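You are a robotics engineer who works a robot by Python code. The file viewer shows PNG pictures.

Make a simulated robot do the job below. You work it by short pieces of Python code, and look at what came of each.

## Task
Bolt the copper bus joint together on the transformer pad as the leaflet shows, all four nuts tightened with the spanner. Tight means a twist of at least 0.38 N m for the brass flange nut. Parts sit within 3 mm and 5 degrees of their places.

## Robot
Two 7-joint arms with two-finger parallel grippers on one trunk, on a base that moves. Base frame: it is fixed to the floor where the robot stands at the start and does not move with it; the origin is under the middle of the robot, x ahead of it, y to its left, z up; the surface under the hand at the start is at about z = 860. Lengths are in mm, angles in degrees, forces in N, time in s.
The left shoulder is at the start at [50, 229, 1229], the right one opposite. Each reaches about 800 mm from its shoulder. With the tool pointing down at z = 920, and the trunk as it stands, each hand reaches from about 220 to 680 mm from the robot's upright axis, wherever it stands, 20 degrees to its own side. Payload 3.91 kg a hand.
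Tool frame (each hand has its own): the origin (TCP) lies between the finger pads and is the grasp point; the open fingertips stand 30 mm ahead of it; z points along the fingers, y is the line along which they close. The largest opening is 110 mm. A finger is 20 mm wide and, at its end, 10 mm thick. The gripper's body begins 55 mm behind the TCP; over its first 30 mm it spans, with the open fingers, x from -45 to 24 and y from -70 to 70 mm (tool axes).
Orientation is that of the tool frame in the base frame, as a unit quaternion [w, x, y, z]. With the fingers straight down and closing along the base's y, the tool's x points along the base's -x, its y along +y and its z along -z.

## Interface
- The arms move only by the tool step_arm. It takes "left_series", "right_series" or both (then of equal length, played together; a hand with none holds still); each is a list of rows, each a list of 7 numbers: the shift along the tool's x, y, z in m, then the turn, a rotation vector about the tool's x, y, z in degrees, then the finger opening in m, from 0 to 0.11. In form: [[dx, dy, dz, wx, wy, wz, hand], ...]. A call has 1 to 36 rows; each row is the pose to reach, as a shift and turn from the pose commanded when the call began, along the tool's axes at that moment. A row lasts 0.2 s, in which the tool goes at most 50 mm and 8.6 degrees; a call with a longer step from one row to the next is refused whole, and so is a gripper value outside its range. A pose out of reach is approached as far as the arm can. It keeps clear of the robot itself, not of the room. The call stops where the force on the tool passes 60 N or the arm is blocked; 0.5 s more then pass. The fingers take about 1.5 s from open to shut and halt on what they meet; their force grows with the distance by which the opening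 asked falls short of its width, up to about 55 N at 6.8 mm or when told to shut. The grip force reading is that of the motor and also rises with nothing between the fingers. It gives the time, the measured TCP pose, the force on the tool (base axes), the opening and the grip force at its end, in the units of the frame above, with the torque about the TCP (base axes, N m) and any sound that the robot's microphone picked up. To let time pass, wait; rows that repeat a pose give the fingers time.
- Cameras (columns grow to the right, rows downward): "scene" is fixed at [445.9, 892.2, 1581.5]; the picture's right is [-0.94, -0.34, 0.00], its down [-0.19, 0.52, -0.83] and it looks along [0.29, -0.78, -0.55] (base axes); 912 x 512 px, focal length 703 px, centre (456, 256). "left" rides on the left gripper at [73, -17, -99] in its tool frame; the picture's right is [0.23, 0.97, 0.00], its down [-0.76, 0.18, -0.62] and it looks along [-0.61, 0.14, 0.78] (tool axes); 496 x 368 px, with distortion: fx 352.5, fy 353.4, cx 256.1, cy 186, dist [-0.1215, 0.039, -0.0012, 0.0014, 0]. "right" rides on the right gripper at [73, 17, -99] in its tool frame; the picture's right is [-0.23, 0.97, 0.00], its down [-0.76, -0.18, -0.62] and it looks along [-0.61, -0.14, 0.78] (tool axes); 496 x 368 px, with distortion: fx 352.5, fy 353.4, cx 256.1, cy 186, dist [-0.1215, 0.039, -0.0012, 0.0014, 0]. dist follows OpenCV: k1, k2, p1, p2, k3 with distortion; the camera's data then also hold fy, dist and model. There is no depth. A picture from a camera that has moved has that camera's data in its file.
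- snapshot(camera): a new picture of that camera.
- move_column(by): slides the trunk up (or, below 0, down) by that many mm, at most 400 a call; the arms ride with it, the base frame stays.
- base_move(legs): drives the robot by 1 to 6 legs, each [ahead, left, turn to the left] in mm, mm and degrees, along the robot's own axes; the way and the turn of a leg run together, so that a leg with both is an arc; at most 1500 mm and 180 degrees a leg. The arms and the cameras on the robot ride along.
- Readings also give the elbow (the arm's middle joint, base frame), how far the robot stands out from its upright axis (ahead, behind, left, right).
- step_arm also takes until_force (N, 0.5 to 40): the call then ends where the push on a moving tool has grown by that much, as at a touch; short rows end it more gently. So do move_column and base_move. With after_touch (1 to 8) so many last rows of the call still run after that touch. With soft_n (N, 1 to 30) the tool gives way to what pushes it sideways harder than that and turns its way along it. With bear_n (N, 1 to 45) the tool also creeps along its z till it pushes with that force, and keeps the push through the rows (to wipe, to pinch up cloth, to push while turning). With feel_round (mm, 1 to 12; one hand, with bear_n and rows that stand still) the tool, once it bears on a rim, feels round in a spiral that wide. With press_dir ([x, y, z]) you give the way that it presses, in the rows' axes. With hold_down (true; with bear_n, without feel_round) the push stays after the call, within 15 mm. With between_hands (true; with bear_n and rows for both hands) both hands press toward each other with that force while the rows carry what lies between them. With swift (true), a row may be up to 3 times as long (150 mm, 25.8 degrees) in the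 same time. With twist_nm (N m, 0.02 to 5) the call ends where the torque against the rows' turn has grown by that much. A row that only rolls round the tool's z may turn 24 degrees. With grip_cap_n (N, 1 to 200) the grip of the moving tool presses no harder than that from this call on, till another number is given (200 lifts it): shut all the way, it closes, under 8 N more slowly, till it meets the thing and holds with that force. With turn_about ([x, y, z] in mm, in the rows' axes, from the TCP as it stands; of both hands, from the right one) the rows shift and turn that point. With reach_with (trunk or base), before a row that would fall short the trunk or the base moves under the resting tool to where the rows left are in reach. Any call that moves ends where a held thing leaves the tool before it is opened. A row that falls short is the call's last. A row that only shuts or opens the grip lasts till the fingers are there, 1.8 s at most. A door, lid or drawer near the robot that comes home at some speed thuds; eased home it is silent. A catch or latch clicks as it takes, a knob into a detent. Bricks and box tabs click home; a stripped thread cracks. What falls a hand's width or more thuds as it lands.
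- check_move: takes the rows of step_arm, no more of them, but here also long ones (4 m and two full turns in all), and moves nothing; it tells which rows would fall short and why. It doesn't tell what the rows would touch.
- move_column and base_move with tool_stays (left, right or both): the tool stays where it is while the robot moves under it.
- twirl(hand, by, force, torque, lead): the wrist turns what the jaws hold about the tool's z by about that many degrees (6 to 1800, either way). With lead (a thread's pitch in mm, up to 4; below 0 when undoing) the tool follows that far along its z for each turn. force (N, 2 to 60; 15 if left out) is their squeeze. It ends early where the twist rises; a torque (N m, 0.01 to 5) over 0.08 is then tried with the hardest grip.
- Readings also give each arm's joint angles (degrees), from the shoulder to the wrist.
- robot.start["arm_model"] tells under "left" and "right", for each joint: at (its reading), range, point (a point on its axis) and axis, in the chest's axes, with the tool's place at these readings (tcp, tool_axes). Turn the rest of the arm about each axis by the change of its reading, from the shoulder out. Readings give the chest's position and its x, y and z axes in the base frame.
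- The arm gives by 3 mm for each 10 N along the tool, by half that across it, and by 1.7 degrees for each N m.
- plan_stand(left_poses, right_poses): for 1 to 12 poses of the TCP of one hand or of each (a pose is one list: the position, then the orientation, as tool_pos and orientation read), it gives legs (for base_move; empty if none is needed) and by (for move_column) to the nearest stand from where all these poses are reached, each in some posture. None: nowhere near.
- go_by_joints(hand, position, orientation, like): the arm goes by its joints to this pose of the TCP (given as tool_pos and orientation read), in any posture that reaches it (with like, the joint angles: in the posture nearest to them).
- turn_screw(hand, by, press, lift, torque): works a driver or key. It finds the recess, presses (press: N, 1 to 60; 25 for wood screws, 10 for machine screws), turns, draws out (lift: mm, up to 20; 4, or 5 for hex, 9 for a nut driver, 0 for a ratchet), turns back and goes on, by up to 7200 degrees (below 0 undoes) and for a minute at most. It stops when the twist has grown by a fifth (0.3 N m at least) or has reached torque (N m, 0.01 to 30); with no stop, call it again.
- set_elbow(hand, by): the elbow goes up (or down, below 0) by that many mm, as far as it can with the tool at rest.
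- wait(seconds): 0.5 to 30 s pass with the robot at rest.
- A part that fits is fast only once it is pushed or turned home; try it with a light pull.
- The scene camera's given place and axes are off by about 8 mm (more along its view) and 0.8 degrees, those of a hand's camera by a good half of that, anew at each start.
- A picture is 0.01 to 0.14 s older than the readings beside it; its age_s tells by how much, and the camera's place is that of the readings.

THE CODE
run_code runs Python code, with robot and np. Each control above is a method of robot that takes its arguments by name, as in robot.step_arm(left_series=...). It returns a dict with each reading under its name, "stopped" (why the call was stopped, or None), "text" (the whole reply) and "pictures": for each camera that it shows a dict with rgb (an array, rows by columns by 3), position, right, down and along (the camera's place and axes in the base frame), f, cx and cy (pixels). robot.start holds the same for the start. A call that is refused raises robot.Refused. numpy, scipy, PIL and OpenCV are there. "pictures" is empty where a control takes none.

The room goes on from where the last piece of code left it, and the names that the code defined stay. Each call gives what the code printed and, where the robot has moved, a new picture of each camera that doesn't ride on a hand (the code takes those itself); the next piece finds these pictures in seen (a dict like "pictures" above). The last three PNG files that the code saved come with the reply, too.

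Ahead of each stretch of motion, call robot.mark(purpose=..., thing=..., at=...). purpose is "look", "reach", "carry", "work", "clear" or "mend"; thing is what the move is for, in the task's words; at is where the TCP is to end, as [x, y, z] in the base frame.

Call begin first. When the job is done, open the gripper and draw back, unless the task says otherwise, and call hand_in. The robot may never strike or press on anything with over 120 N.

Request:
begin()

```text
The code runs in /workdir/runs/start0.
t: 0.0
left_tool_pos: [327.8, 129.3, 1171.1]
left_orientation: [-0.001, 0.0, 1.0, -0.002]
left_force: [-0.9, -0.6, -0.7]
left_ft_torque: [-0.02, 0.0, -0.02]
left_width: 109.9
left_finger_force: 0.1
left_joint angles: [98.7, 40.2, -71.9, 123.6, -70.7, 105.6, -92.8]
left_elbow: [295.6, 415.5, 1273.4]
right_tool_pos: [388.8, -149.4, 1215.2]
right_orientation: [0.0, 0.0, 1.0, 0.0]
right_force: [-0.8, -0.1, 0.5]
right_ft_torque: [-0.02, 0.0, 0.0]
right_width: 110.1
right_finger_force: 0.1
right_joint angles: [104.7, 40.1, -74.4, 108.5, -70.4, 109.5, -106.6]
right_elbow: [292.7, -414.9, 1298.4]
trunk travel left (down, up): [-449.0, 54.0]
robot x, y, heading: [0.6, 4.2, 0.1]
stands out: [433.0, 295.0, 481.0, 479.0]
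chest position: [0.4, -0.1, 1229.7]
chest axes: [[1.0, 0.0, 0.0], [0.0, 1.0, 0.0], [0.0, 0.0, 1.0]]
at 0 s; pictures: scene
```

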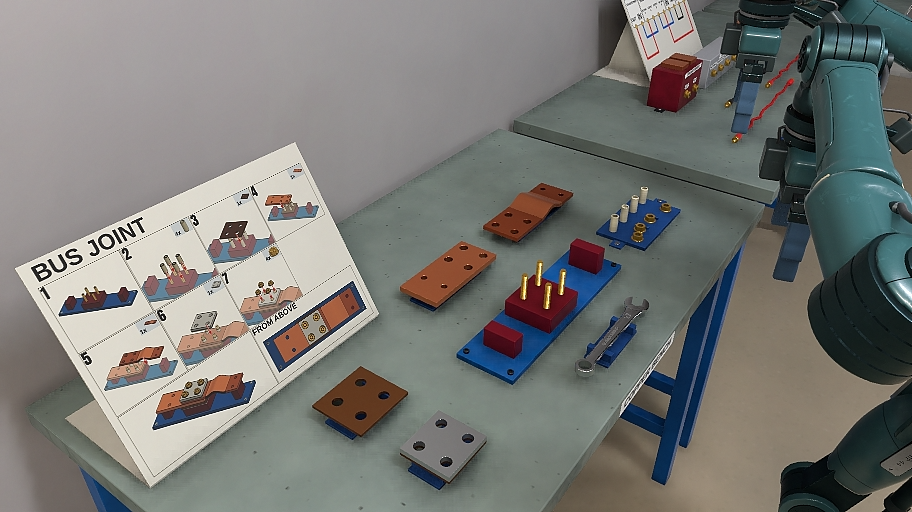

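```python
from PIL import Image
import cv2, json
print(robot.start.keys())
def save(p,name,scale=2,crop=None):
    im=Image.fromarray(p['rgb'] if isinstance(p,dict) else p)
    if crop: im=im.crop(crop)
    im=im.resize((int(im.width*scale),int(im.height*scale)),Image.LANCZOS); im.save(name)
S=robot.snapshot(camera='scene')['pictures']['scene']
L=robot.snapshot(camera='left')['pictures']['left']
R=robot.snapshot(camera='right')['pictures']['right']
print({k:v for k,v in L.items() if k!='rgb'})
print({k:v for k,v in R.items() if k!='rgb'})
print({k:v for k,v in S.items() if k!='rgb'})
save(S,'s.png',4,(0,130,400,500)); save(L,'l.png'); save(R,'r.png')
print(robot.start['arm_model'])
print([m for m in dir(robot) if not m.startswith('_')])
```

```text
dict_keys(['stopped', 'text', 't', 'left_tool_pos', 'left_orientation', 'left_force', 'left_ft_torque', 'left_width', 'left_finger_force', 'left_joint angles', 'left_elbow', 'right_tool_pos', 'right_orientation', 'right_force', 'right_ft_torque', 'right_width', 'right_finger_force', 'right_joint angles', 'right_elbow', 'trunk travel left (down, up)', 'robot x, y, heading', 'stands out', 'chest position', 'chest axes', 'pictures', 'arm_model'])
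{'position': array([ 255.5,  109.2, 1268.8]), 'right': array([-2.281e-01,  9.736e-01, -7.000e-04]), 'down': array([0.762 , 0.179 , 0.6224]), 'along': array([ 0.6061,  0.1414, -0.7827]), 'f': 352.5, 'cx': 256.1, 'cy': 186.0, 'fy': 353.4, 'dist': array([-0.1215,  0.039 , -0.0012,  0.0014,  0.    ]), 'model': 'radial', 'age_s': 0.046}
{'position': array([ 315.1, -133.2, 1313.3]), 'right': array([ 2.274e-01,  9.738e-01, -7.000e-04]), 'down': array([ 0.762 , -0.1774,  0.6228]), 'along': array([ 0.6064, -0.1421, -0.7824]), 'f': 352.5, 'cx': 256.1, 'cy': 186.0, 'fy': 353.4, 'dist': array([-0.1215,  0.039 , -0.0012,  0.0014,  0.    ]), 'model': 'radial', 'age_s': 0.022}
{'position': array([ 445.9,  892.2, 1581.5]), 'right': array([-0.9397, -0.3419,  0.    ]), 'down': array([-0.1883,  0.5175, -0.8347]), 'along': array([ 0.2854, -0.7844, -0.5507]), 'f': 703.4, 'cx': 456.0, 'cy': 256.0, 'age_s': 0.099}
{'left': {'at': [98.71, 40.24, -71.86, 123.61, -70.67, 105.57, -92.82], 'range': [[-66.0, 170.0], [-23.0, 147.0], [-147.0, 147.0], [2.0, 144.0], [-164.0, 164.0], [-115.0, 115.0], [-172.0, 172.0]], 'point': [[50.0, 164.6, 0.0], [50.0, 229.0, 0.0], [120.2, 289.1, 10.8], [295.1, 414.8, 43.9], [318.5, 325.2, 76.1], [328.4, 129.0, 131.1], [328.4, 128.9, 76.1]], 'axis': [[0.0, -1.0, 0.0], [-0.1515, 0.0, 0.9885], [-0.7545, -0.646, -0.1156], [0.3427, -0.2376, -0.9089], [-0.0484, 0.9617, -0.2697], [0.9987, 0.0501, -0.0007], [0.0007, 0.0013, 1.0]], 'slides': [False, False, False, False, False, False, False], 'tcp': [328.3, 128.7, -58.9], 'tool_axes': [[-1.0, -0.0009, 0.0007], [-0.0009, 1.0, -0.0013], [-0.0007, -0.0013, -1.0]]}, 'right': {'at': [104.73, 40.09, -74.41, 108.47, -70.36, 109.54, -106.64], 'range': [[-66.0, 170.0], [-23.0, 147.0], [-147.0, 147.0], [2.0, 144.0], [-164.0, 164.0], [-115.0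, 115.0], [-172.0, 172.0]], 'point': [[50.0, -164.6, 0.0], [50.0, -229.0, 0.0], [118.8, -288.9, 18.1], [290.0, -413.9, 68.6], [333.3, -334.8, 107.1], [388.4, -150.6, 175.3], [388.4, -150.6, 120.3]], 'axis': [[0.0, -1.0, 0.0], [0.2542, 0.0, -0.9671], [0.7399, -0.644, 0.1945], [-0.4123, -0.2056, 0.8876], [0.2699, 0.9029, 0.3345], [-0.9581, 0.2864, -0.0001], [0.0001, 0.0001, -1.0]], 'slides': [False, False, False, False, False, False, False], 'tcp': [388.4, -150.6, -14.7], 'tool_axes': [[-1.0, 0.0, -0.0001], [0.0, 1.0, 0.0001], [0.0001, 0.0001, -1.0]]}}
['Refused', 'start']
at 0 s; pictures: s.png, l.png, r.png
```

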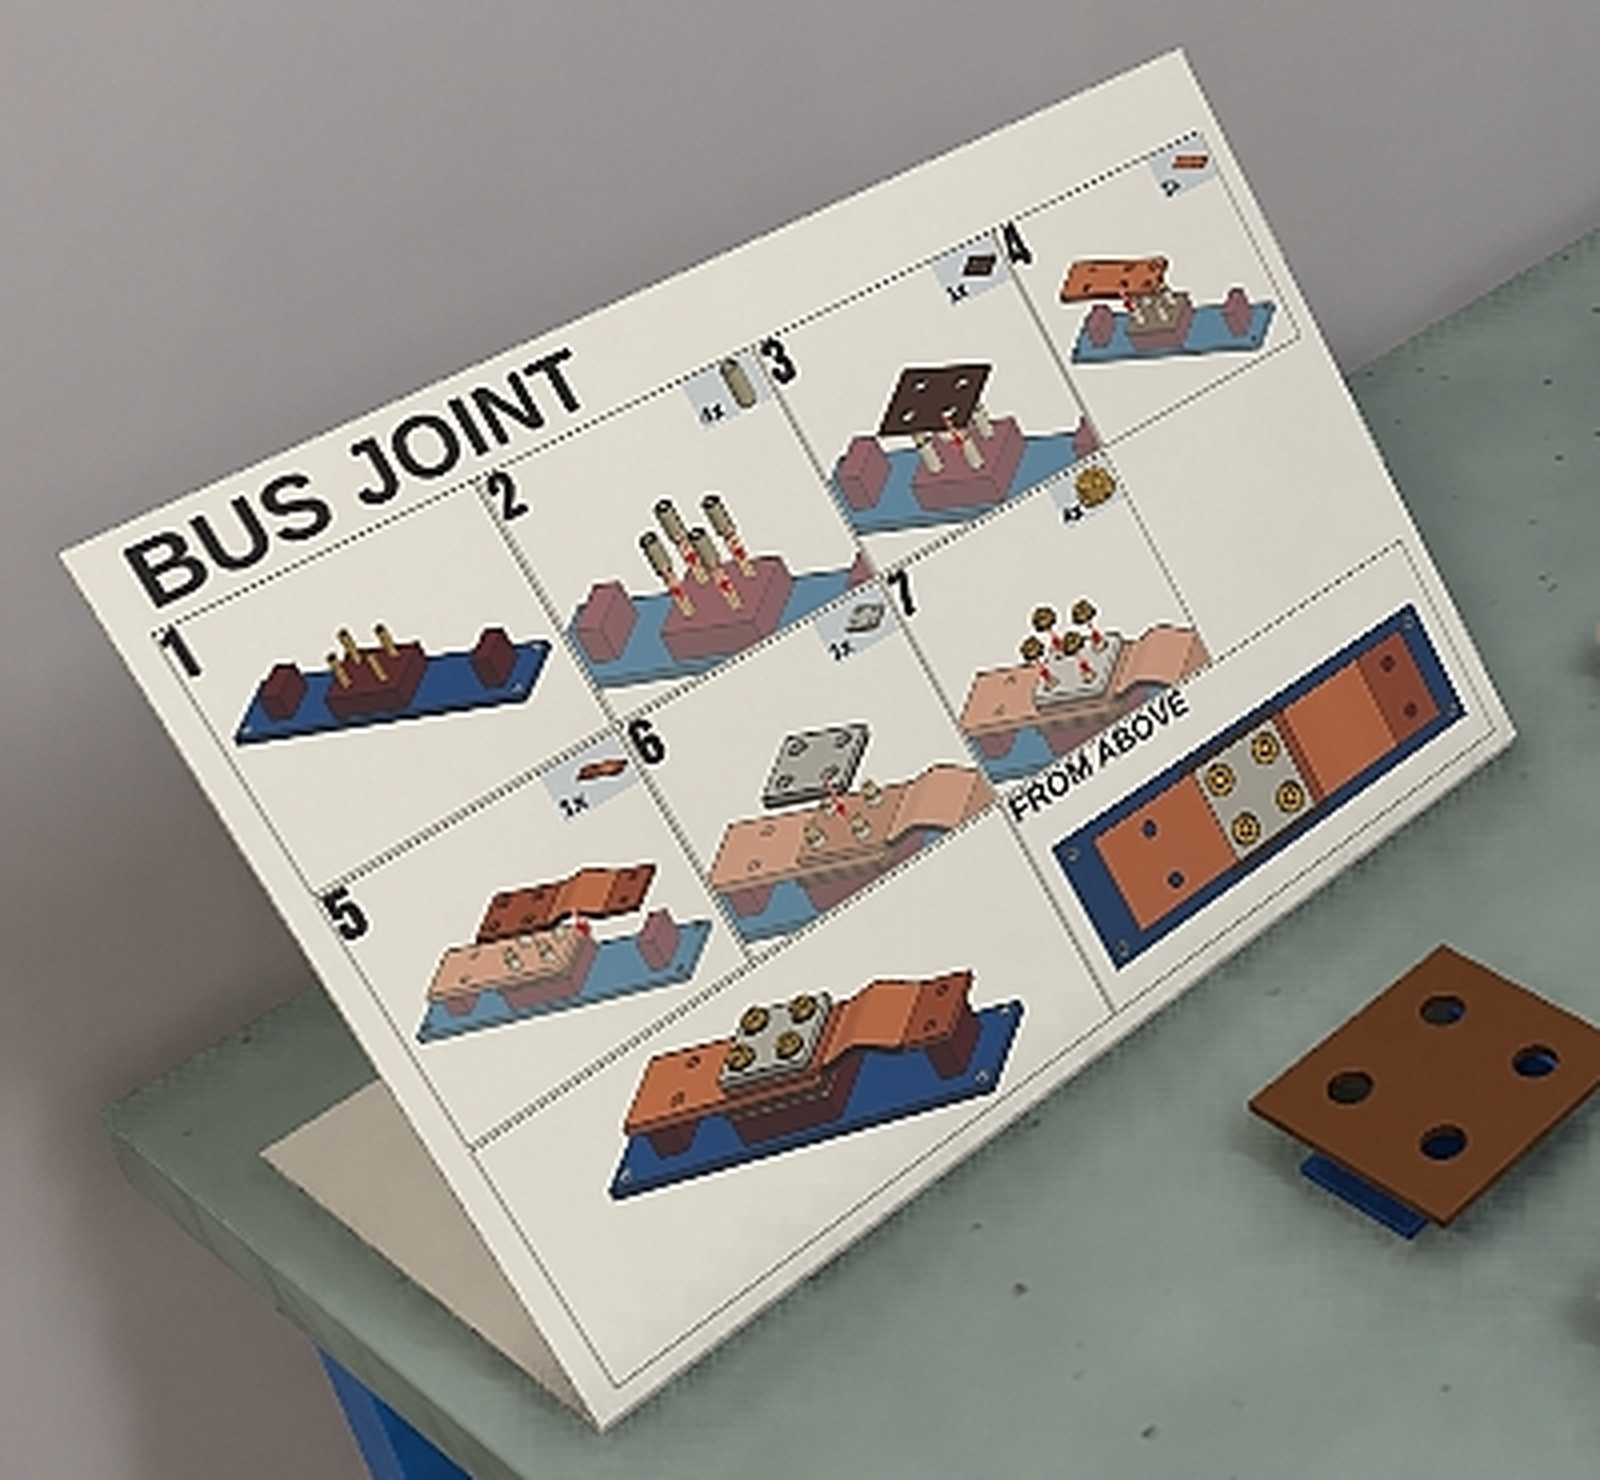

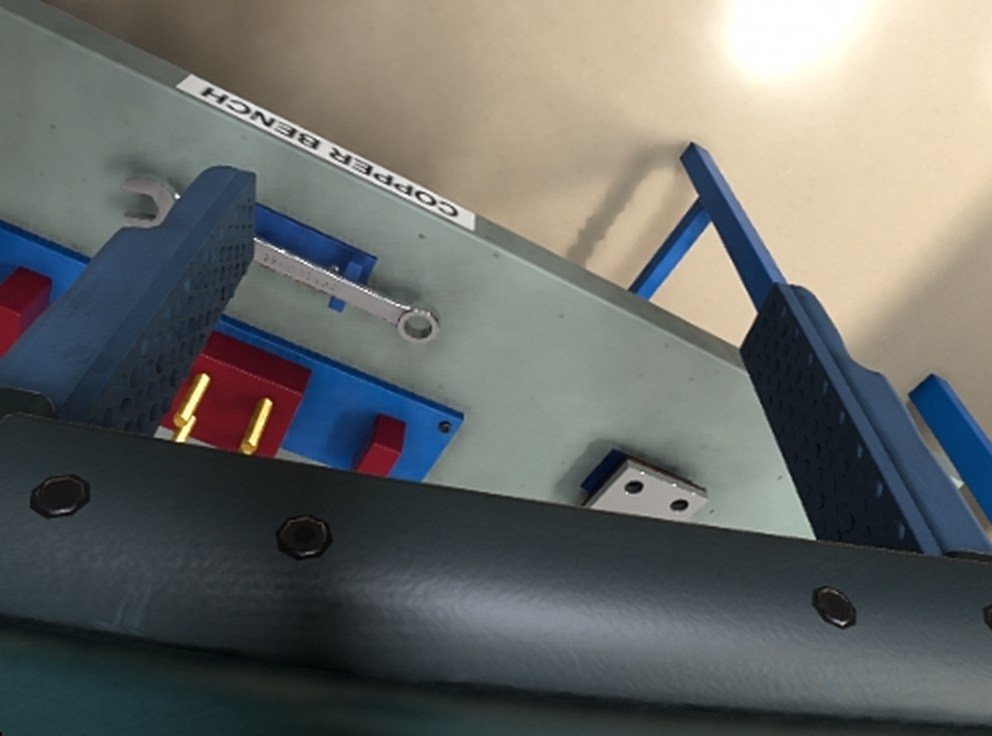

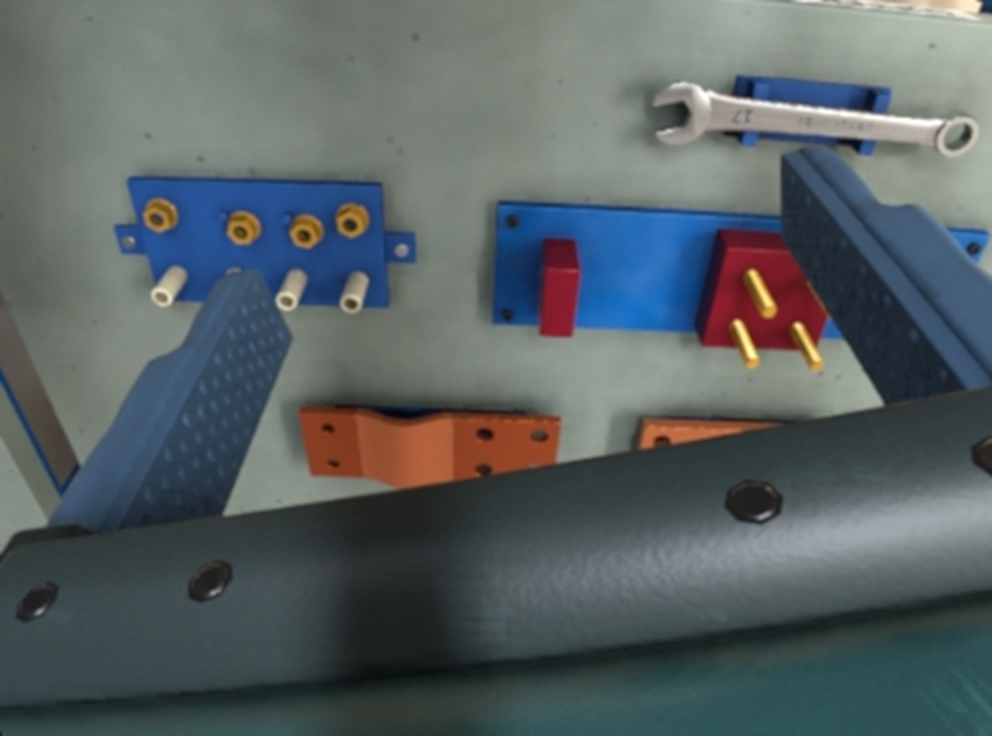

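```python
def snap(cam,n=1):
    ps=[robot.snapshot(camera=cam)['pictures'][cam] for i in range(n)]
    p=dict(ps[-1]); p['rgb']=np.clip(np.mean([q['rgb'].astype(float) for q in ps],0)+.5,0,255).astype(np.uint8); return p
S=snap('scene',6); L=snap('left',3); R=snap('right',3)
S0,L0,R0=S,L,R
src=np.float32([[15,268],[295.5,142],[379,313.5],[151,487.5]])
dst=np.float32([[0,0],[1600,0],[1600,1130],[0,1130]])
H=cv2.getPerspectiveTransform(src,dst)
Image.fromarray(cv2.warpPerspective(S['rgb'],H,(1600,1130),flags=cv2.INTER_CUBIC)).save('a.png')
save(S,'b.png',5,(380,160,700,400)); save(S,'c.png',6,(290,340,520,510))
```

```text
at 0 s; pictures: a.png, b.png, c.png
```

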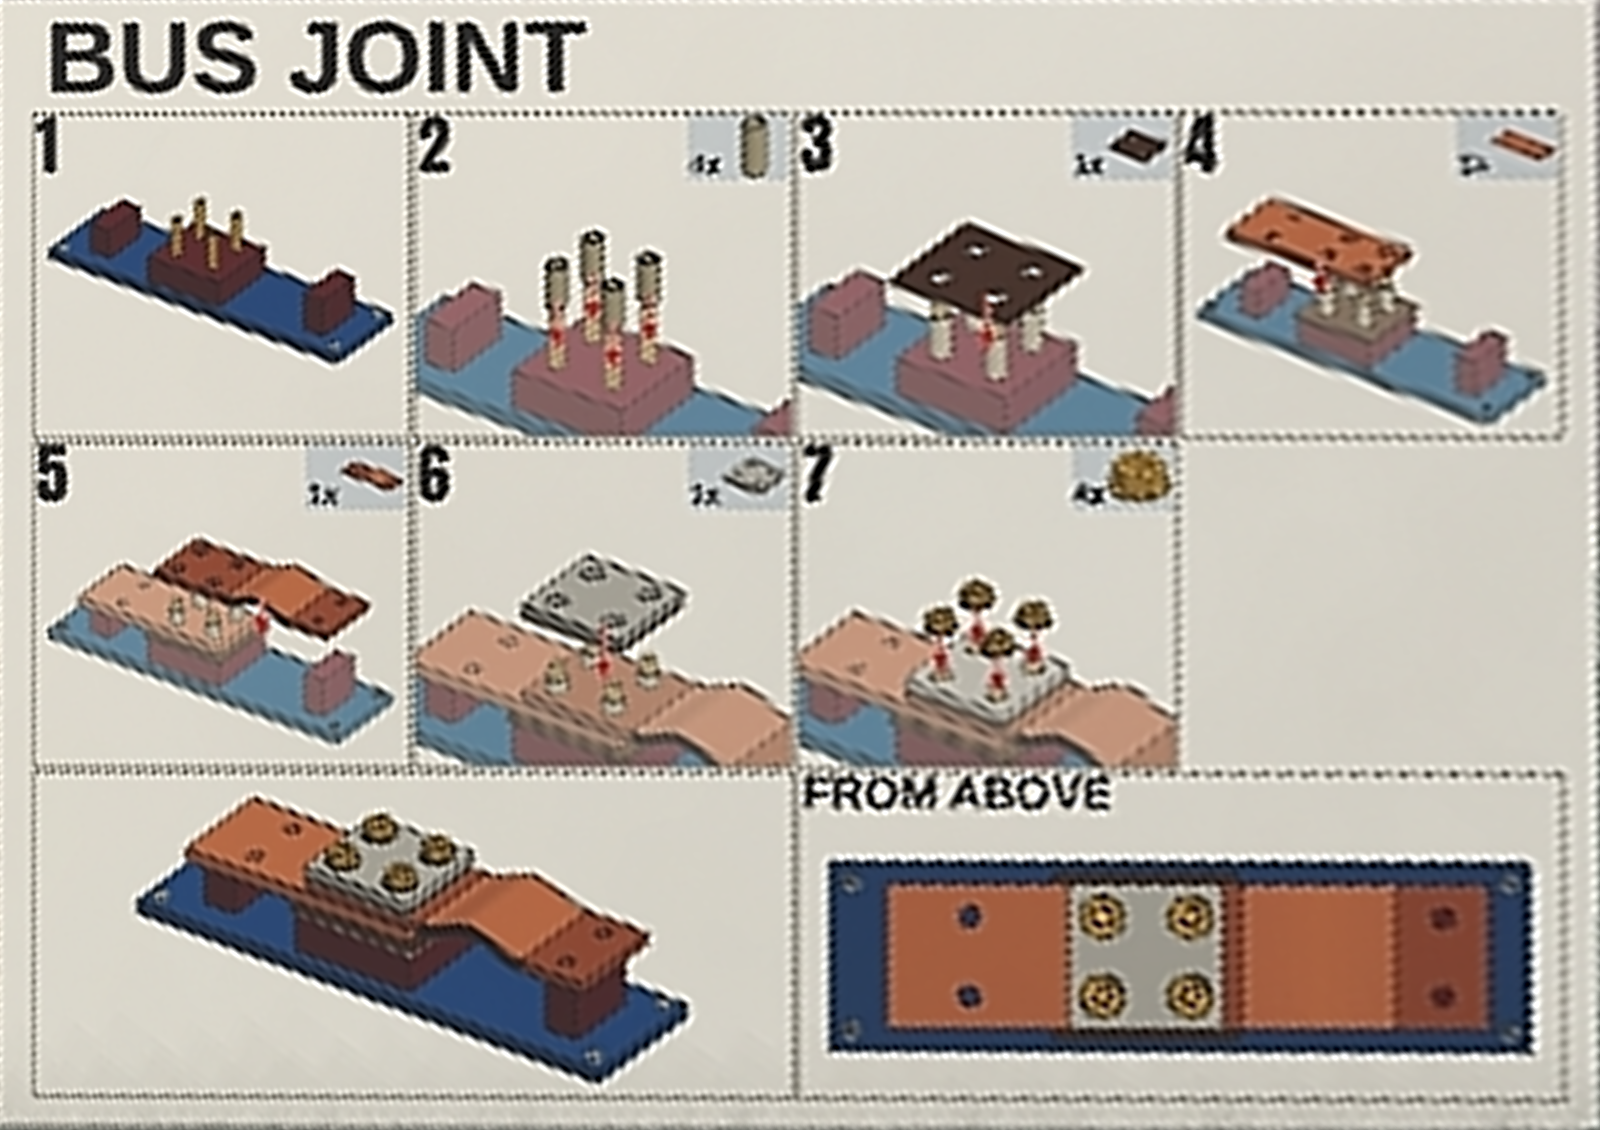

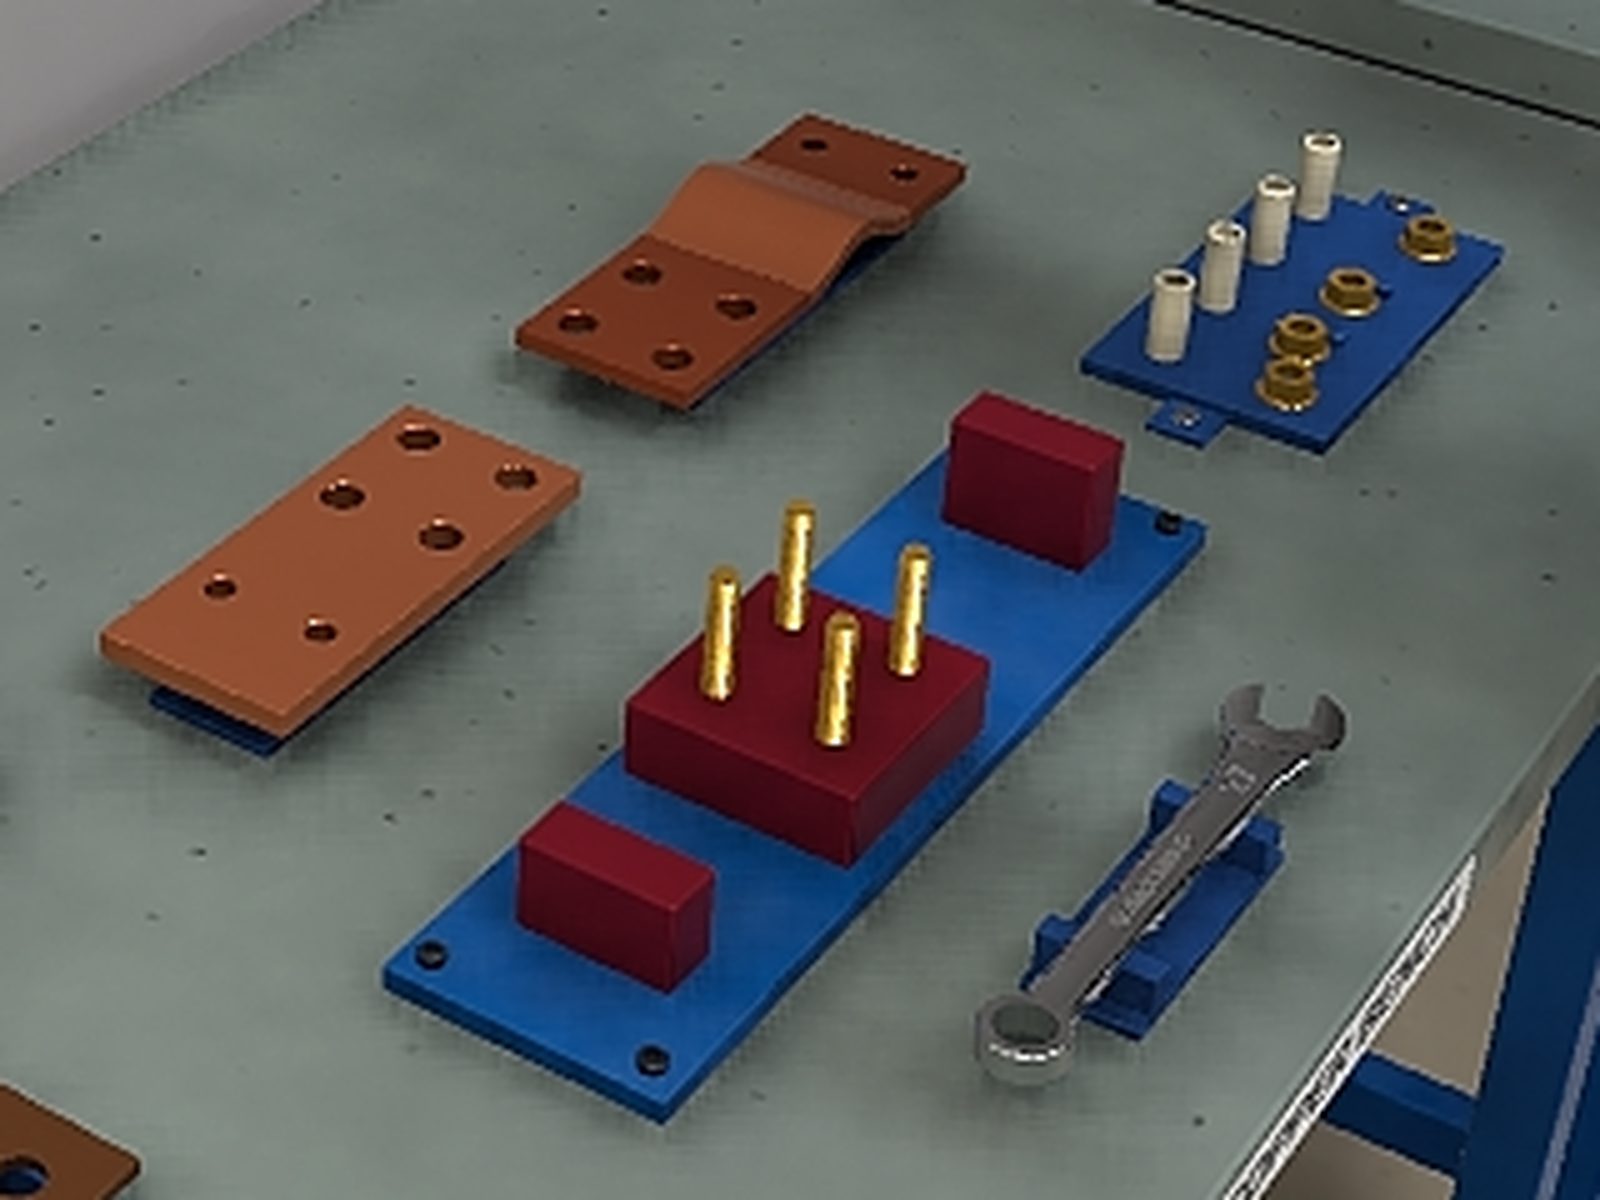

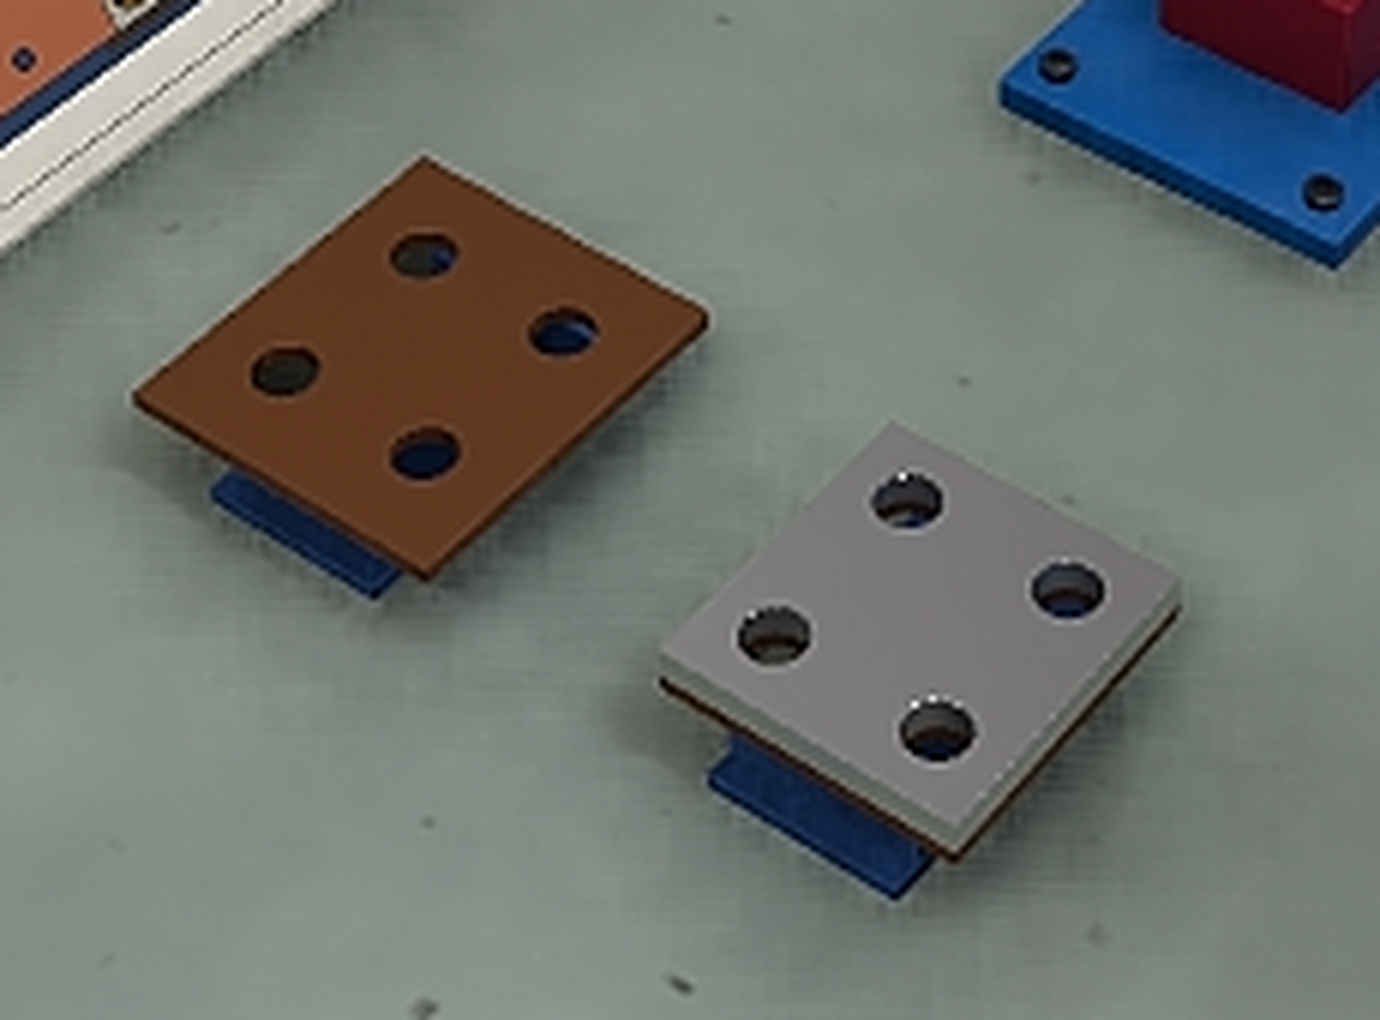

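```python
from scipy.spatial.transform import Rotation as Rot
from scipy.optimize import least_squares
np.set_printoptions(precision=2,suppress=True,linewidth=150)
def camR(p):
    M=np.array([p['right'],p['down'],p['along']]).T
    u,s,vt=np.linalg.svd(M); return u@vt
def Kof(p): return np.array([[p['f'],0,p['cx']],[0,p.get('fy',p['f']),p['cy']],[0,0,1]])
def ray(p,uv):
    d=np.array(p.get('dist',np.zeros(5)),float)
    x=cv2.undistortPointsIter(np.array(uv,float).reshape(-1,1,2),Kof(p),d,None,None,(3,50,1e-9)).reshape(-1,2)
    v=np.c_[x,np.ones(len(x))]@camR(p).T
    v/=np.linalg.norm(v,axis=1)[:,None]
    return v if np.ndim(uv)>1 else v[0]
def onz(p,uv,z):
    v=ray(p,uv); o=np.array(p['position'],float)
    return o+v*((z-o[2])/v[...,2:3])
def proj(p,X):
    X=np.array(X,float); c=(X.reshape(-1,3)-p['position'])@camR(p)
    x=c[:,0]/c[:,2]; y=c[:,1]/c[:,2]
    k1,k2,p1,p2,k3=np.array(p.get('dist',np.zeros(5)),float)
    r2=x*x+y*y; f=1+k1*r2+k2*r2*r2+k3*r2**3
    xd=x*f+2*p1*x*y+p2*(r2+2*x*x); yd=y*f+p1*(r2+2*y*y)+2*p2*x*y
    uv=np.c_[p['f']*xd+p['cx'],p.get('fy',p['f'])*yd+p['cy']]
    return uv.reshape(X.shape[:-1]+(2,))
def tri(obs):
    A=np.zeros((3,3));b=np.zeros(3)
    for p,uv in obs:
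        v=ray(p,uv);M=np.eye(3)-np.outer(v,v);A+=M;b+=M@p['position']
    X=np.linalg.solve(A,b)
    return X,[np.round(proj(p,X)-uv,1) for p,uv in obs]
b=lambda u,v:(380+u/5-.5,160+v/5-.5)
c_=lambda u,v:(290+u/6-.5,340+v/6-.5)
h=lambda u,v:(u/2-.5,v/2-.5)
print('screw -y near',tri([(S,b(1168,521)),(R,h(512,221))]))
print('screw +y near',tri([(S,b(652,1057)),(R,h(974,247)),(L,h(445,427))]))
print('stud -y near',tri([(S,b(917,551)),(R,h(767,311)),(L,h(182,418))]))
print('stud -y far',tri([(S,b(800,507)),(R,h(752,362))]))
print('stud +y far',tri([(S,b(725,573)),(R,h(816,365))]))
print('stud +y near',tri([(S,b(844,620)),(L,h(248,447))]))
for s,r in [((1174,278),(351,303)),((1226,231),(286,302)),((1322,140),(162,297))]: print('sleeve',tri([(S,b(*s)),(R,h(*r))]))
for s,r in [((1290,370),(350,222)),((1303,326),(305,233)),((1352,280),(241,230)),((1431,227),(158,218))]: print('nut',tri([(S,b(*s)),(R,h(*r))]))
print('ring',tri([(S,b(1025,1022)),(R,h(958,135)),(L,h(418,324))]))
for s,r in [((672,357),(540,435)),((736,307),(485,433)),((904,173),(328,428)),((814,145),(334,463)),((641,272),(484,469))]: print('link',tri([(S,b(*s)),(R,h(*r))]))
for s,r in [((1068,589),(634,487)),((937,730),(680,505))]: print('steel',tri([(S,c_(*s)),(L,h(*r))]))
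save(R,'r.png',4,(40,20,496,260)); save(L,'l.png',4,(0,60,400,280))
```

```text
screw -y near (array([ 533.52, -185.47,  872.55]), [array([2.5, 2.1]), array([-0.1,  4.3])])
screw +y near (array([629.03, 143.08, 868.9 ]), [array([3.4, 2.7]), array([-1. ,  4.4]), array([0.5, 0.1])])
stud -y near (array([596.45, -32.19, 941.84]), [array([2.7, 3.4]), array([-0.5,  3.8]), array([-0.8,  1.4])])
stud -y far (array([637.63, -42.88, 943.03]), [array([2.6, 3.1]), array([-0.3,  4.8])])
stud +y far (array([650.69,   1.16, 942.74]), [array([2.7, 3.1]), array([-0.3,  4.7])])
stud +y near (array([613.17,  10.01, 942.29]), [array([0.8, 1.8]), array([-1.4,  1.9])])
sleeve (array([ 555.08, -306.98,  901.62]), [array([2.3, 2.4]), array([-0.1,  4.6])])
sleeve (array([ 542.64, -351.75,  901.54]), [array([2. , 2.1]), array([-0.1,  4. ])])
sleeve (array([ 516.75, -437.78,  903.27]), [array([2.1, 2.2]), array([-0.1,  4.3])])
nut (array([ 505.62, -292.73,  879.54]), [array([2.7, 2.2]), array([0.1, 4.7])])
nut (array([ 505.51, -326.2 ,  880.18]), [array([2.5, 2.1]), array([0.1, 4.6])])
nut (array([ 492.28, -369.54,  879.82]), [array([2.4, 2. ]), array([0.2, 4.5])])
nut (array([ 467.91, -422.1 ,  881.26]), [array([2.2, 1.8]), array([0.3, 4.1])])
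ring (array([527.53, 108.43, 885.72]), [array([3.2, 2.2]), array([-1.2,  3.8]), array([0.3, 0.8])])
link (array([ 725.24, -206.75,  886.3 ]), [array([2.2, 3.3]), array([-0.4,  4.5])])
link (array([ 712.56, -251.38,  886.04]), [array([2.1, 3.2]), array([-0.4,  4.4])])
link (array([ 676.28, -378.89,  886.83]), [array([1.8, 2.9]), array([-0.5,  4.1])])
link (array([ 717.46, -390.82,  886.12]), [array([1.7, 2.9]), array([-0.5,  4. ])])
link (array([ 754.43, -263.35,  886.4 ]), [array([2. , 3.3]), array([-0.5,  4.3])])
steel (array([645.  , 298.64, 886.64]), [array([0.8, 1.2]), array([-0.6,  1. ])])
steel (array([657.97, 343.65, 886.25]), [array([0.9, 1.4]), array([-0.6,  1. ])])
at 0 s; pictures: r.png, l.png
```

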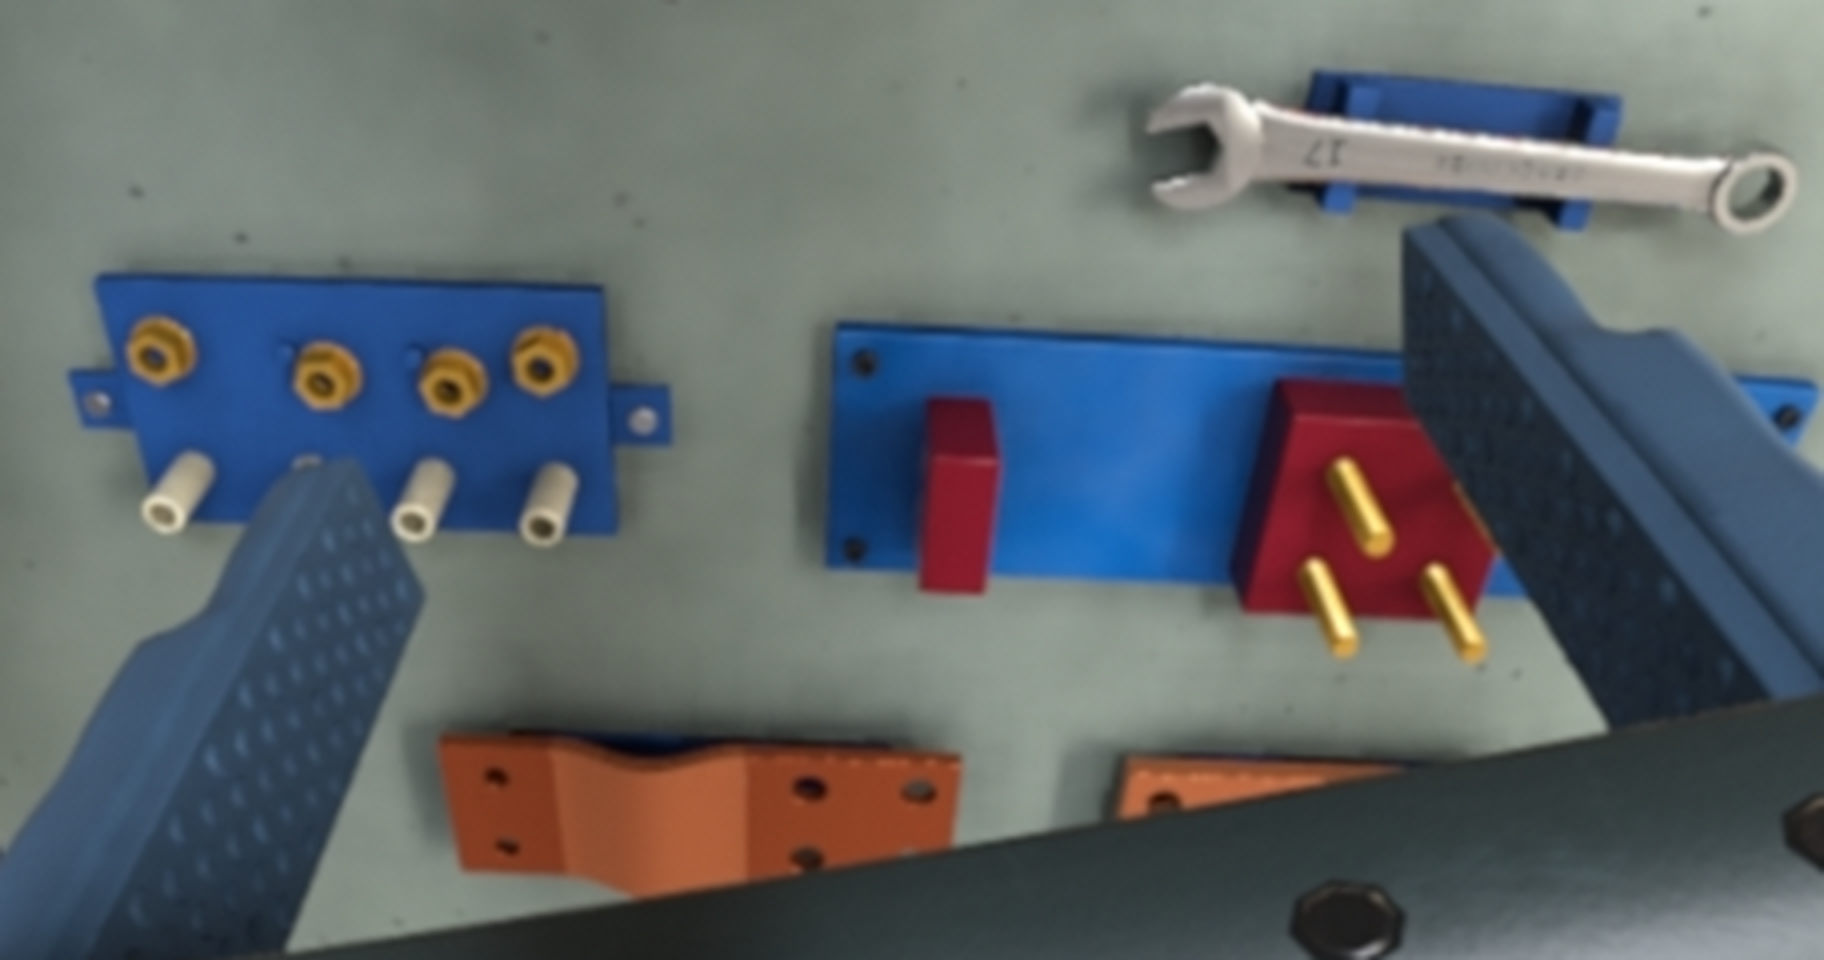

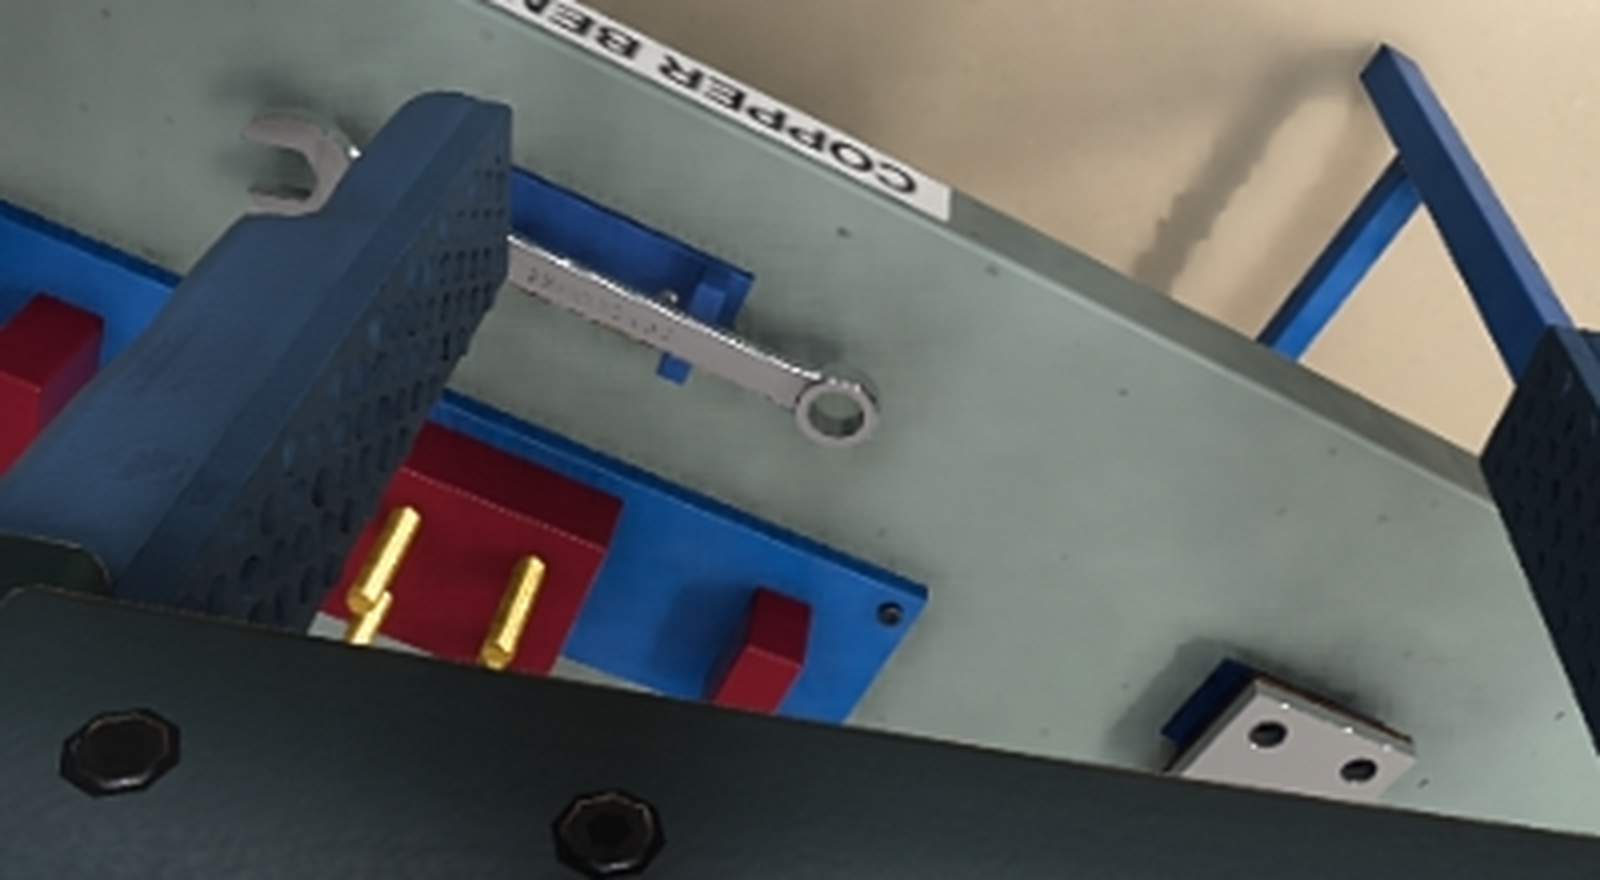

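```python
r=robot.snapshot(camera='left'); print(r['text']); print(r.keys())
print({k:v for k,v in r['pictures']['left'].items() if k!='rgb'})
for uv in [(545,511),(620,417),(700,300),(764,205),(28,405),(500,130)]: print('edge',onz(S,uv,860))
print('Ledge',onz(L,[h(190,95),h(470,232),h(735,365)],860))
print('bar',onz(S,[b(*p) for p in [(418,437),(516,477),(342,496),(441,536),(220,587),(320,631),(410,404),(581,472),(284,720),(100,636)]],888))
print('brown',onz(S,[c_(*p) for p in [(424,255),(563,331),(285,371),(425,453),(424,155),(710,311),(425,571),(132,395)]],880))
print('steel',onz(S,[c_(*p) for p in [(907,500),(1068,589),(774,635),(937,730),(893,421),(1183,580),(955,826),(660,650)]],886))
print('link',onz(S,[b(*p) for p in [(577,322),(672,357),(641,272),(736,307),(516,333),(688,395),(967,166),(808,113)]],886))
print('pad',onz(S,[b(*p) for p in [(385,968),(665,1104),(1206,527)]],868))
print('block',onz(S,[b(*p) for p in [(627,705),(853,800),(990,657),(770,572)]],898))
print('legs',onz(S,[(661,483),(686,447)],0), onz(L,[h(692,150)],0))
```

```text
taken
dict_keys(['stopped', 'text', 'taken', 'pictures'])
{'position': array([ 255.5,  109.2, 1268.8]), 'right': array([-0.23,  0.97, -0.  ]), 'down': array([0.76, 0.18, 0.62]), 'along': array([ 0.61,  0.14, -0.78]), 'f': 352.5, 'cx': 256.1, 'cy': 186.0, 'fy': 353.4, 'dist': array([-0.12,  0.04, -0.  ,  0.  ,  0.  ]), 'model': 'radial', 'age_s': 0.046}
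edge [528.96 351.01 860.  ]
edge [468.46 166.89 860.  ]
edge [ 383.24 -149.68  860.  ]
edge [ 280.41 -537.97  860.  ]
edge [1256.46  429.33  860.  ]
edge [ 914.12 -723.69  860.  ]
Ledge [[414.18 -47.89 860.  ]
 [466.09 129.71 860.  ]
 [527.15 341.53 860.  ]]
bar [[ 803.44 -128.39  888.  ]
 [ 761.5  -115.35  888.  ]
 [ 815.87  -82.47  888.  ]
 [ 774.44  -70.65  888.  ]
 [ 835.4   -15.47  888.  ]
 [ 794.04   -3.13  888.  ]
 [ 813.79 -148.73  888.  ]
 [ 740.55 -126.46  888.  ]
 [ 787.47   46.98  888.  ]
 [ 862.45   24.81  888.  ]]
brown [[826.29 245.91 880.  ]
 [784.62 257.58 880.  ]
 [839.23 291.13 880.  ]
 [797.55 303.09 880.  ]
 [841.95 214.48 880.  ]
 [755.1  239.89 880.  ]
 [781.95 334.43 880.  ]
 [868.46 309.83 880.  ]]
steel [[688.57 284.46 886.  ]
 [646.85 296.49 886.  ]
 [701.37 329.9  886.  ]
 [659.83 341.84 886.  ]
 [700.04 263.39 886.  ]
 [624.39 285.62 886.  ]
 [647.75 363.51 886.  ]
 [722.48 341.94 886.  ]]
link [[ 774.27 -229.77  886.  ]
 [ 732.64 -217.33  886.  ]
 [ 762.02 -275.22  886.  ]
 [ 719.62 -261.75  886.  ]
 [ 793.82 -213.89  886.  ]
 [ 719.48 -193.15  886.  ]
 [ 659.66 -406.13  886.  ]
 [ 733.54 -429.9   886.  ]]
pad [[ 723.12  128.04  868.  ]
 [ 626.41  156.    868.  ]
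 [ 525.96 -198.42  868.  ]]
block [[681.65  13.99 898.  ]
 [601.68  36.89 898.  ]
 [577.19 -51.8  898.  ]
 [657.51 -74.48 898.  ]]
legs [[ 350.93 -490.6     0.  ]
 [ 297.37 -645.21   -0.  ]] [[646.17 541.94   0.  ]]
at 0 s; pictures: none, as the robot has not moved
```

```python
TH=-15.8
U=np.array([np.cos(np.radians(TH)),np.sin(np.radians(TH)),0]); V=np.array([-U[1],U[0],0]); Z=np.array([0,0,1.])
P0=np.array([626.,-17,0])
def W(u,v,z): return P0+u*U+v*V+z*Z
def B(X): X=np.array(X,float)-P0; return np.stack([X@U,X@V,X@Z],-1)
Rdown=np.diag([-1.,1,-1])
def Rz(a): return Rot.from_euler('z',a,degrees=True).as_matrix()
def Rt(psi): return Rz(psi+TH)@Rdown   # psi: bench-relative direction in which the hand camera looks
def q_of(Rm): x,y,z,w=Rot.from_matrix(Rm).as_quat(); return [w,x,y,z]
def R_of(q): return Rot.from_quat([q[1],q[2],q[3],q[0]]).as_matrix()
AM=robot.start['arm_model']
def fk(hand,q):
    m=AM[hand]; Rm=np.eye(3); t=np.zeros(3); pts=[]
    for i in range(7):
        a=np.array(m['axis'][i]); a=a/np.linalg.norm(a); p=np.array(m['point'][i])
        pts.append(Rm@p+t)
        Ri=Rot.from_rotvec(a*np.radians(q[i]-m['at'][i])).as_matrix()
        t=Rm@(p-Ri@p)+t; Rm=Rm@Ri
    return Rm@np.array(m['tcp'])+t, Rm@np.array(m['tool_axes']).T, pts
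def ik(hand,p,Rm,q0=None):
    m=AM[hand]; q0=np.array(m['at'] if q0 is None else q0,float); rg=np.array(m['range'])
    def f(q):
        a,b_,pts=fk(hand,q)
        return np.r_[a-p,200*Rot.from_matrix(b_@Rm.T).as_rotvec(),0.003*(q-q0)]
    s=least_squares(f,np.clip(q0,rg[:,0]+3,rg[:,1]-3),bounds=(rg[:,0]+2,rg[:,1]-2))
    return s.x,np.linalg.norm(s.fun[:6]),fk(hand,s.x)[2][3]
for n,X in dict(bar=[801,-51,888],brown=[812,274,880],steel=[674,313,886],link=[727,-311,886],sl=[555,-307,902],sl4=[517,-438,902],ring=[527,108,886],rob=[0,0,0]).items(): print(n,B(X))
for su,sv,cz in [(-470,-50,1230),(-470,-50,1160),(-440,-50,1180)]:
    print('stand',su,sv,cz)
    for n,hand,p,psi in [('sl4','right',(12,-435,920),-90),('pad','right',(0,0,950),-90),('padhi','right',(0,0,1050),-90),('link','right',(177,-255,905),-90),('barR','right',(178,15,905),-90),('barL','left',(178,15,905),90),('brown','left',(100,330,900),90),('steel','left',(-44,330,905),90),('padL','left',(0,0,930),90),('span','right',(-128,0,905),-90)]:
        q0=np.array(AM[hand]['at']); q0[6]=-30
        q,e,el=ik(hand,np.array(p)-[su,sv,cz],Rz(psi)@Rdown,q0)
        print('  ',n,np.round(q),round(e,1),np.round(el))
po=lambda u,v,z,psi:list(W(u,v,z))+q_of(Rt(psi))
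print(robot.plan_stand(left_poses=[po(100,330,900,90),po(-44,330,905,90),po(0,0,930,90),po(178,15,905,90)],right_poses=[po(12,-435,920,-90),po(0,0,950,-90),po(177,-255,905,-90),po(-128,0,905,-90)])['text'])
```

```text
bar [177.65  14.93 888.  ]
brown [ 99.74 330.65 880.  ]
steel [-43.67 330.6  886.  ]
link [ 177.23 -255.39  886.  ]
sl [  10.64 -298.38  902.  ]
sl4 [   9.75 -434.77  902.  ]
ring [-129.29   93.32  886.  ]
rob [-606.98 -154.09    0.  ]
stand -470 -50 1230
   sl4 [ 77.  61. -93.  86. -96.  75. -65.] 0.0 [ 212. -491.  -40.]
   pad [ 81.   3. -94.  74. -97.  83. -19.] 0.0 [ 356. -226.  -51.]
   padhi [ 91.   4. -89.  76. -90.  91. -18.] 0.0 [ 361. -230.    4.]
   link [ 77.   1. -89.   8. -92.  77. -84.] 0.9 [ 353. -217.  -69.]
   barR [ 76. -21. -90.   9. -98.  69. -59.] 50.8 [324. -99. -66.]
   barL [  77.  -11.  -82.    8. -102.   75.  -71.] 17.1 [342. 149. -67.]
   brown [ 75.  43. -89.  55. -94.  76. -77.] 0.0 [283. 425. -64.]
   steel [  72.   69.  -92.   99. -100.   72.  -59.] 0.0 [173. 512. -41.]
   padL [  77.   20.  -92.   87. -102.   83.  -22.] 0.0 [340. 318. -68.]
   span [  72.    7.  -97.   99. -109.   84.    4.] 0.0 [ 345. -248.  -96.]
stand -470 -50 1160
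   sl4 [ 83.  64. -90.  89. -93.  84. -64.] 0.0 [ 205. -498.  -18.]
   pad [ 88.   4. -91.  76. -92.  89. -18.] 0.0 [ 360. -230.  -12.]
   padhi [ 98.   3. -86.  74. -84.  97. -18.] 0.0 [ 358. -226.   43.]
   link [ 84.  12. -92.  29. -90.  84. -73.] 0.0 [ 356. -273.  -32.]
   barR [ 83. -21. -90.  10. -94.  76. -59.] 42.7 [330. -99. -33.]
   barL [  83.  -12.  -82.    8. -100.   83.  -71.] 8.8 [348. 147. -33.]
   brown [ 81.  46. -88.  61. -93.  83. -75.] 0.0 [277. 438. -35.]
   steel [ 78.  72. -88. 103. -96.  82. -59.] 0.0 [162. 518. -22.]
   padL [ 84.  21. -89.  90. -96.  89. -21.] 0.0 [344. 323. -33.]
   span [  81.    8.  -93.  104. -100.   88.    6.] 0.0 [ 355. -250.  -52.]
stand -440 -50 1180
   sl4 [ 81.  68. -91.  96. -94.  81. -61.] 0.0 [ 183. -509.  -21.]
   pad [ 85.   6. -92.  84. -94.  88. -12.] 0.0 [ 359. -239.  -26.]
   padhi [ 96.   5. -86.  83. -85.  95. -12.] 0.0 [ 359. -238.   32.]
   link [ 82.  21. -92.  48. -92.  82. -63.] 0.0 [ 344. -322.  -41.]
   barR [ 81. -21. -90.  12. -95.  78. -56.] 25.2 [329. -99. -43.]
   barL [ 82.  -0. -92.  32. -93.  82. -57.] 0.0 [357. 208. -44.]
   brown [ 78.  52. -88.  71. -94.  81. -71.] 0.0 [254. 460. -41.]
   steel [ 76.  76. -90. 109. -98.  78. -56.] 0.0 [140. 525. -22.]
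   padL [ 81.  23. -90.  97. -99.  88. -16.] 0.0 [339. 333. -46.]
   span [  77.    7.  -94.  108. -104.   88.   11.] 0.0 [ 352. -248.  -71.]
legs: [[300.0, 75.0, 0.0], [0.0, 0.0, -15.0]]
by: -100.0
at 0 s; pictures: scene
```

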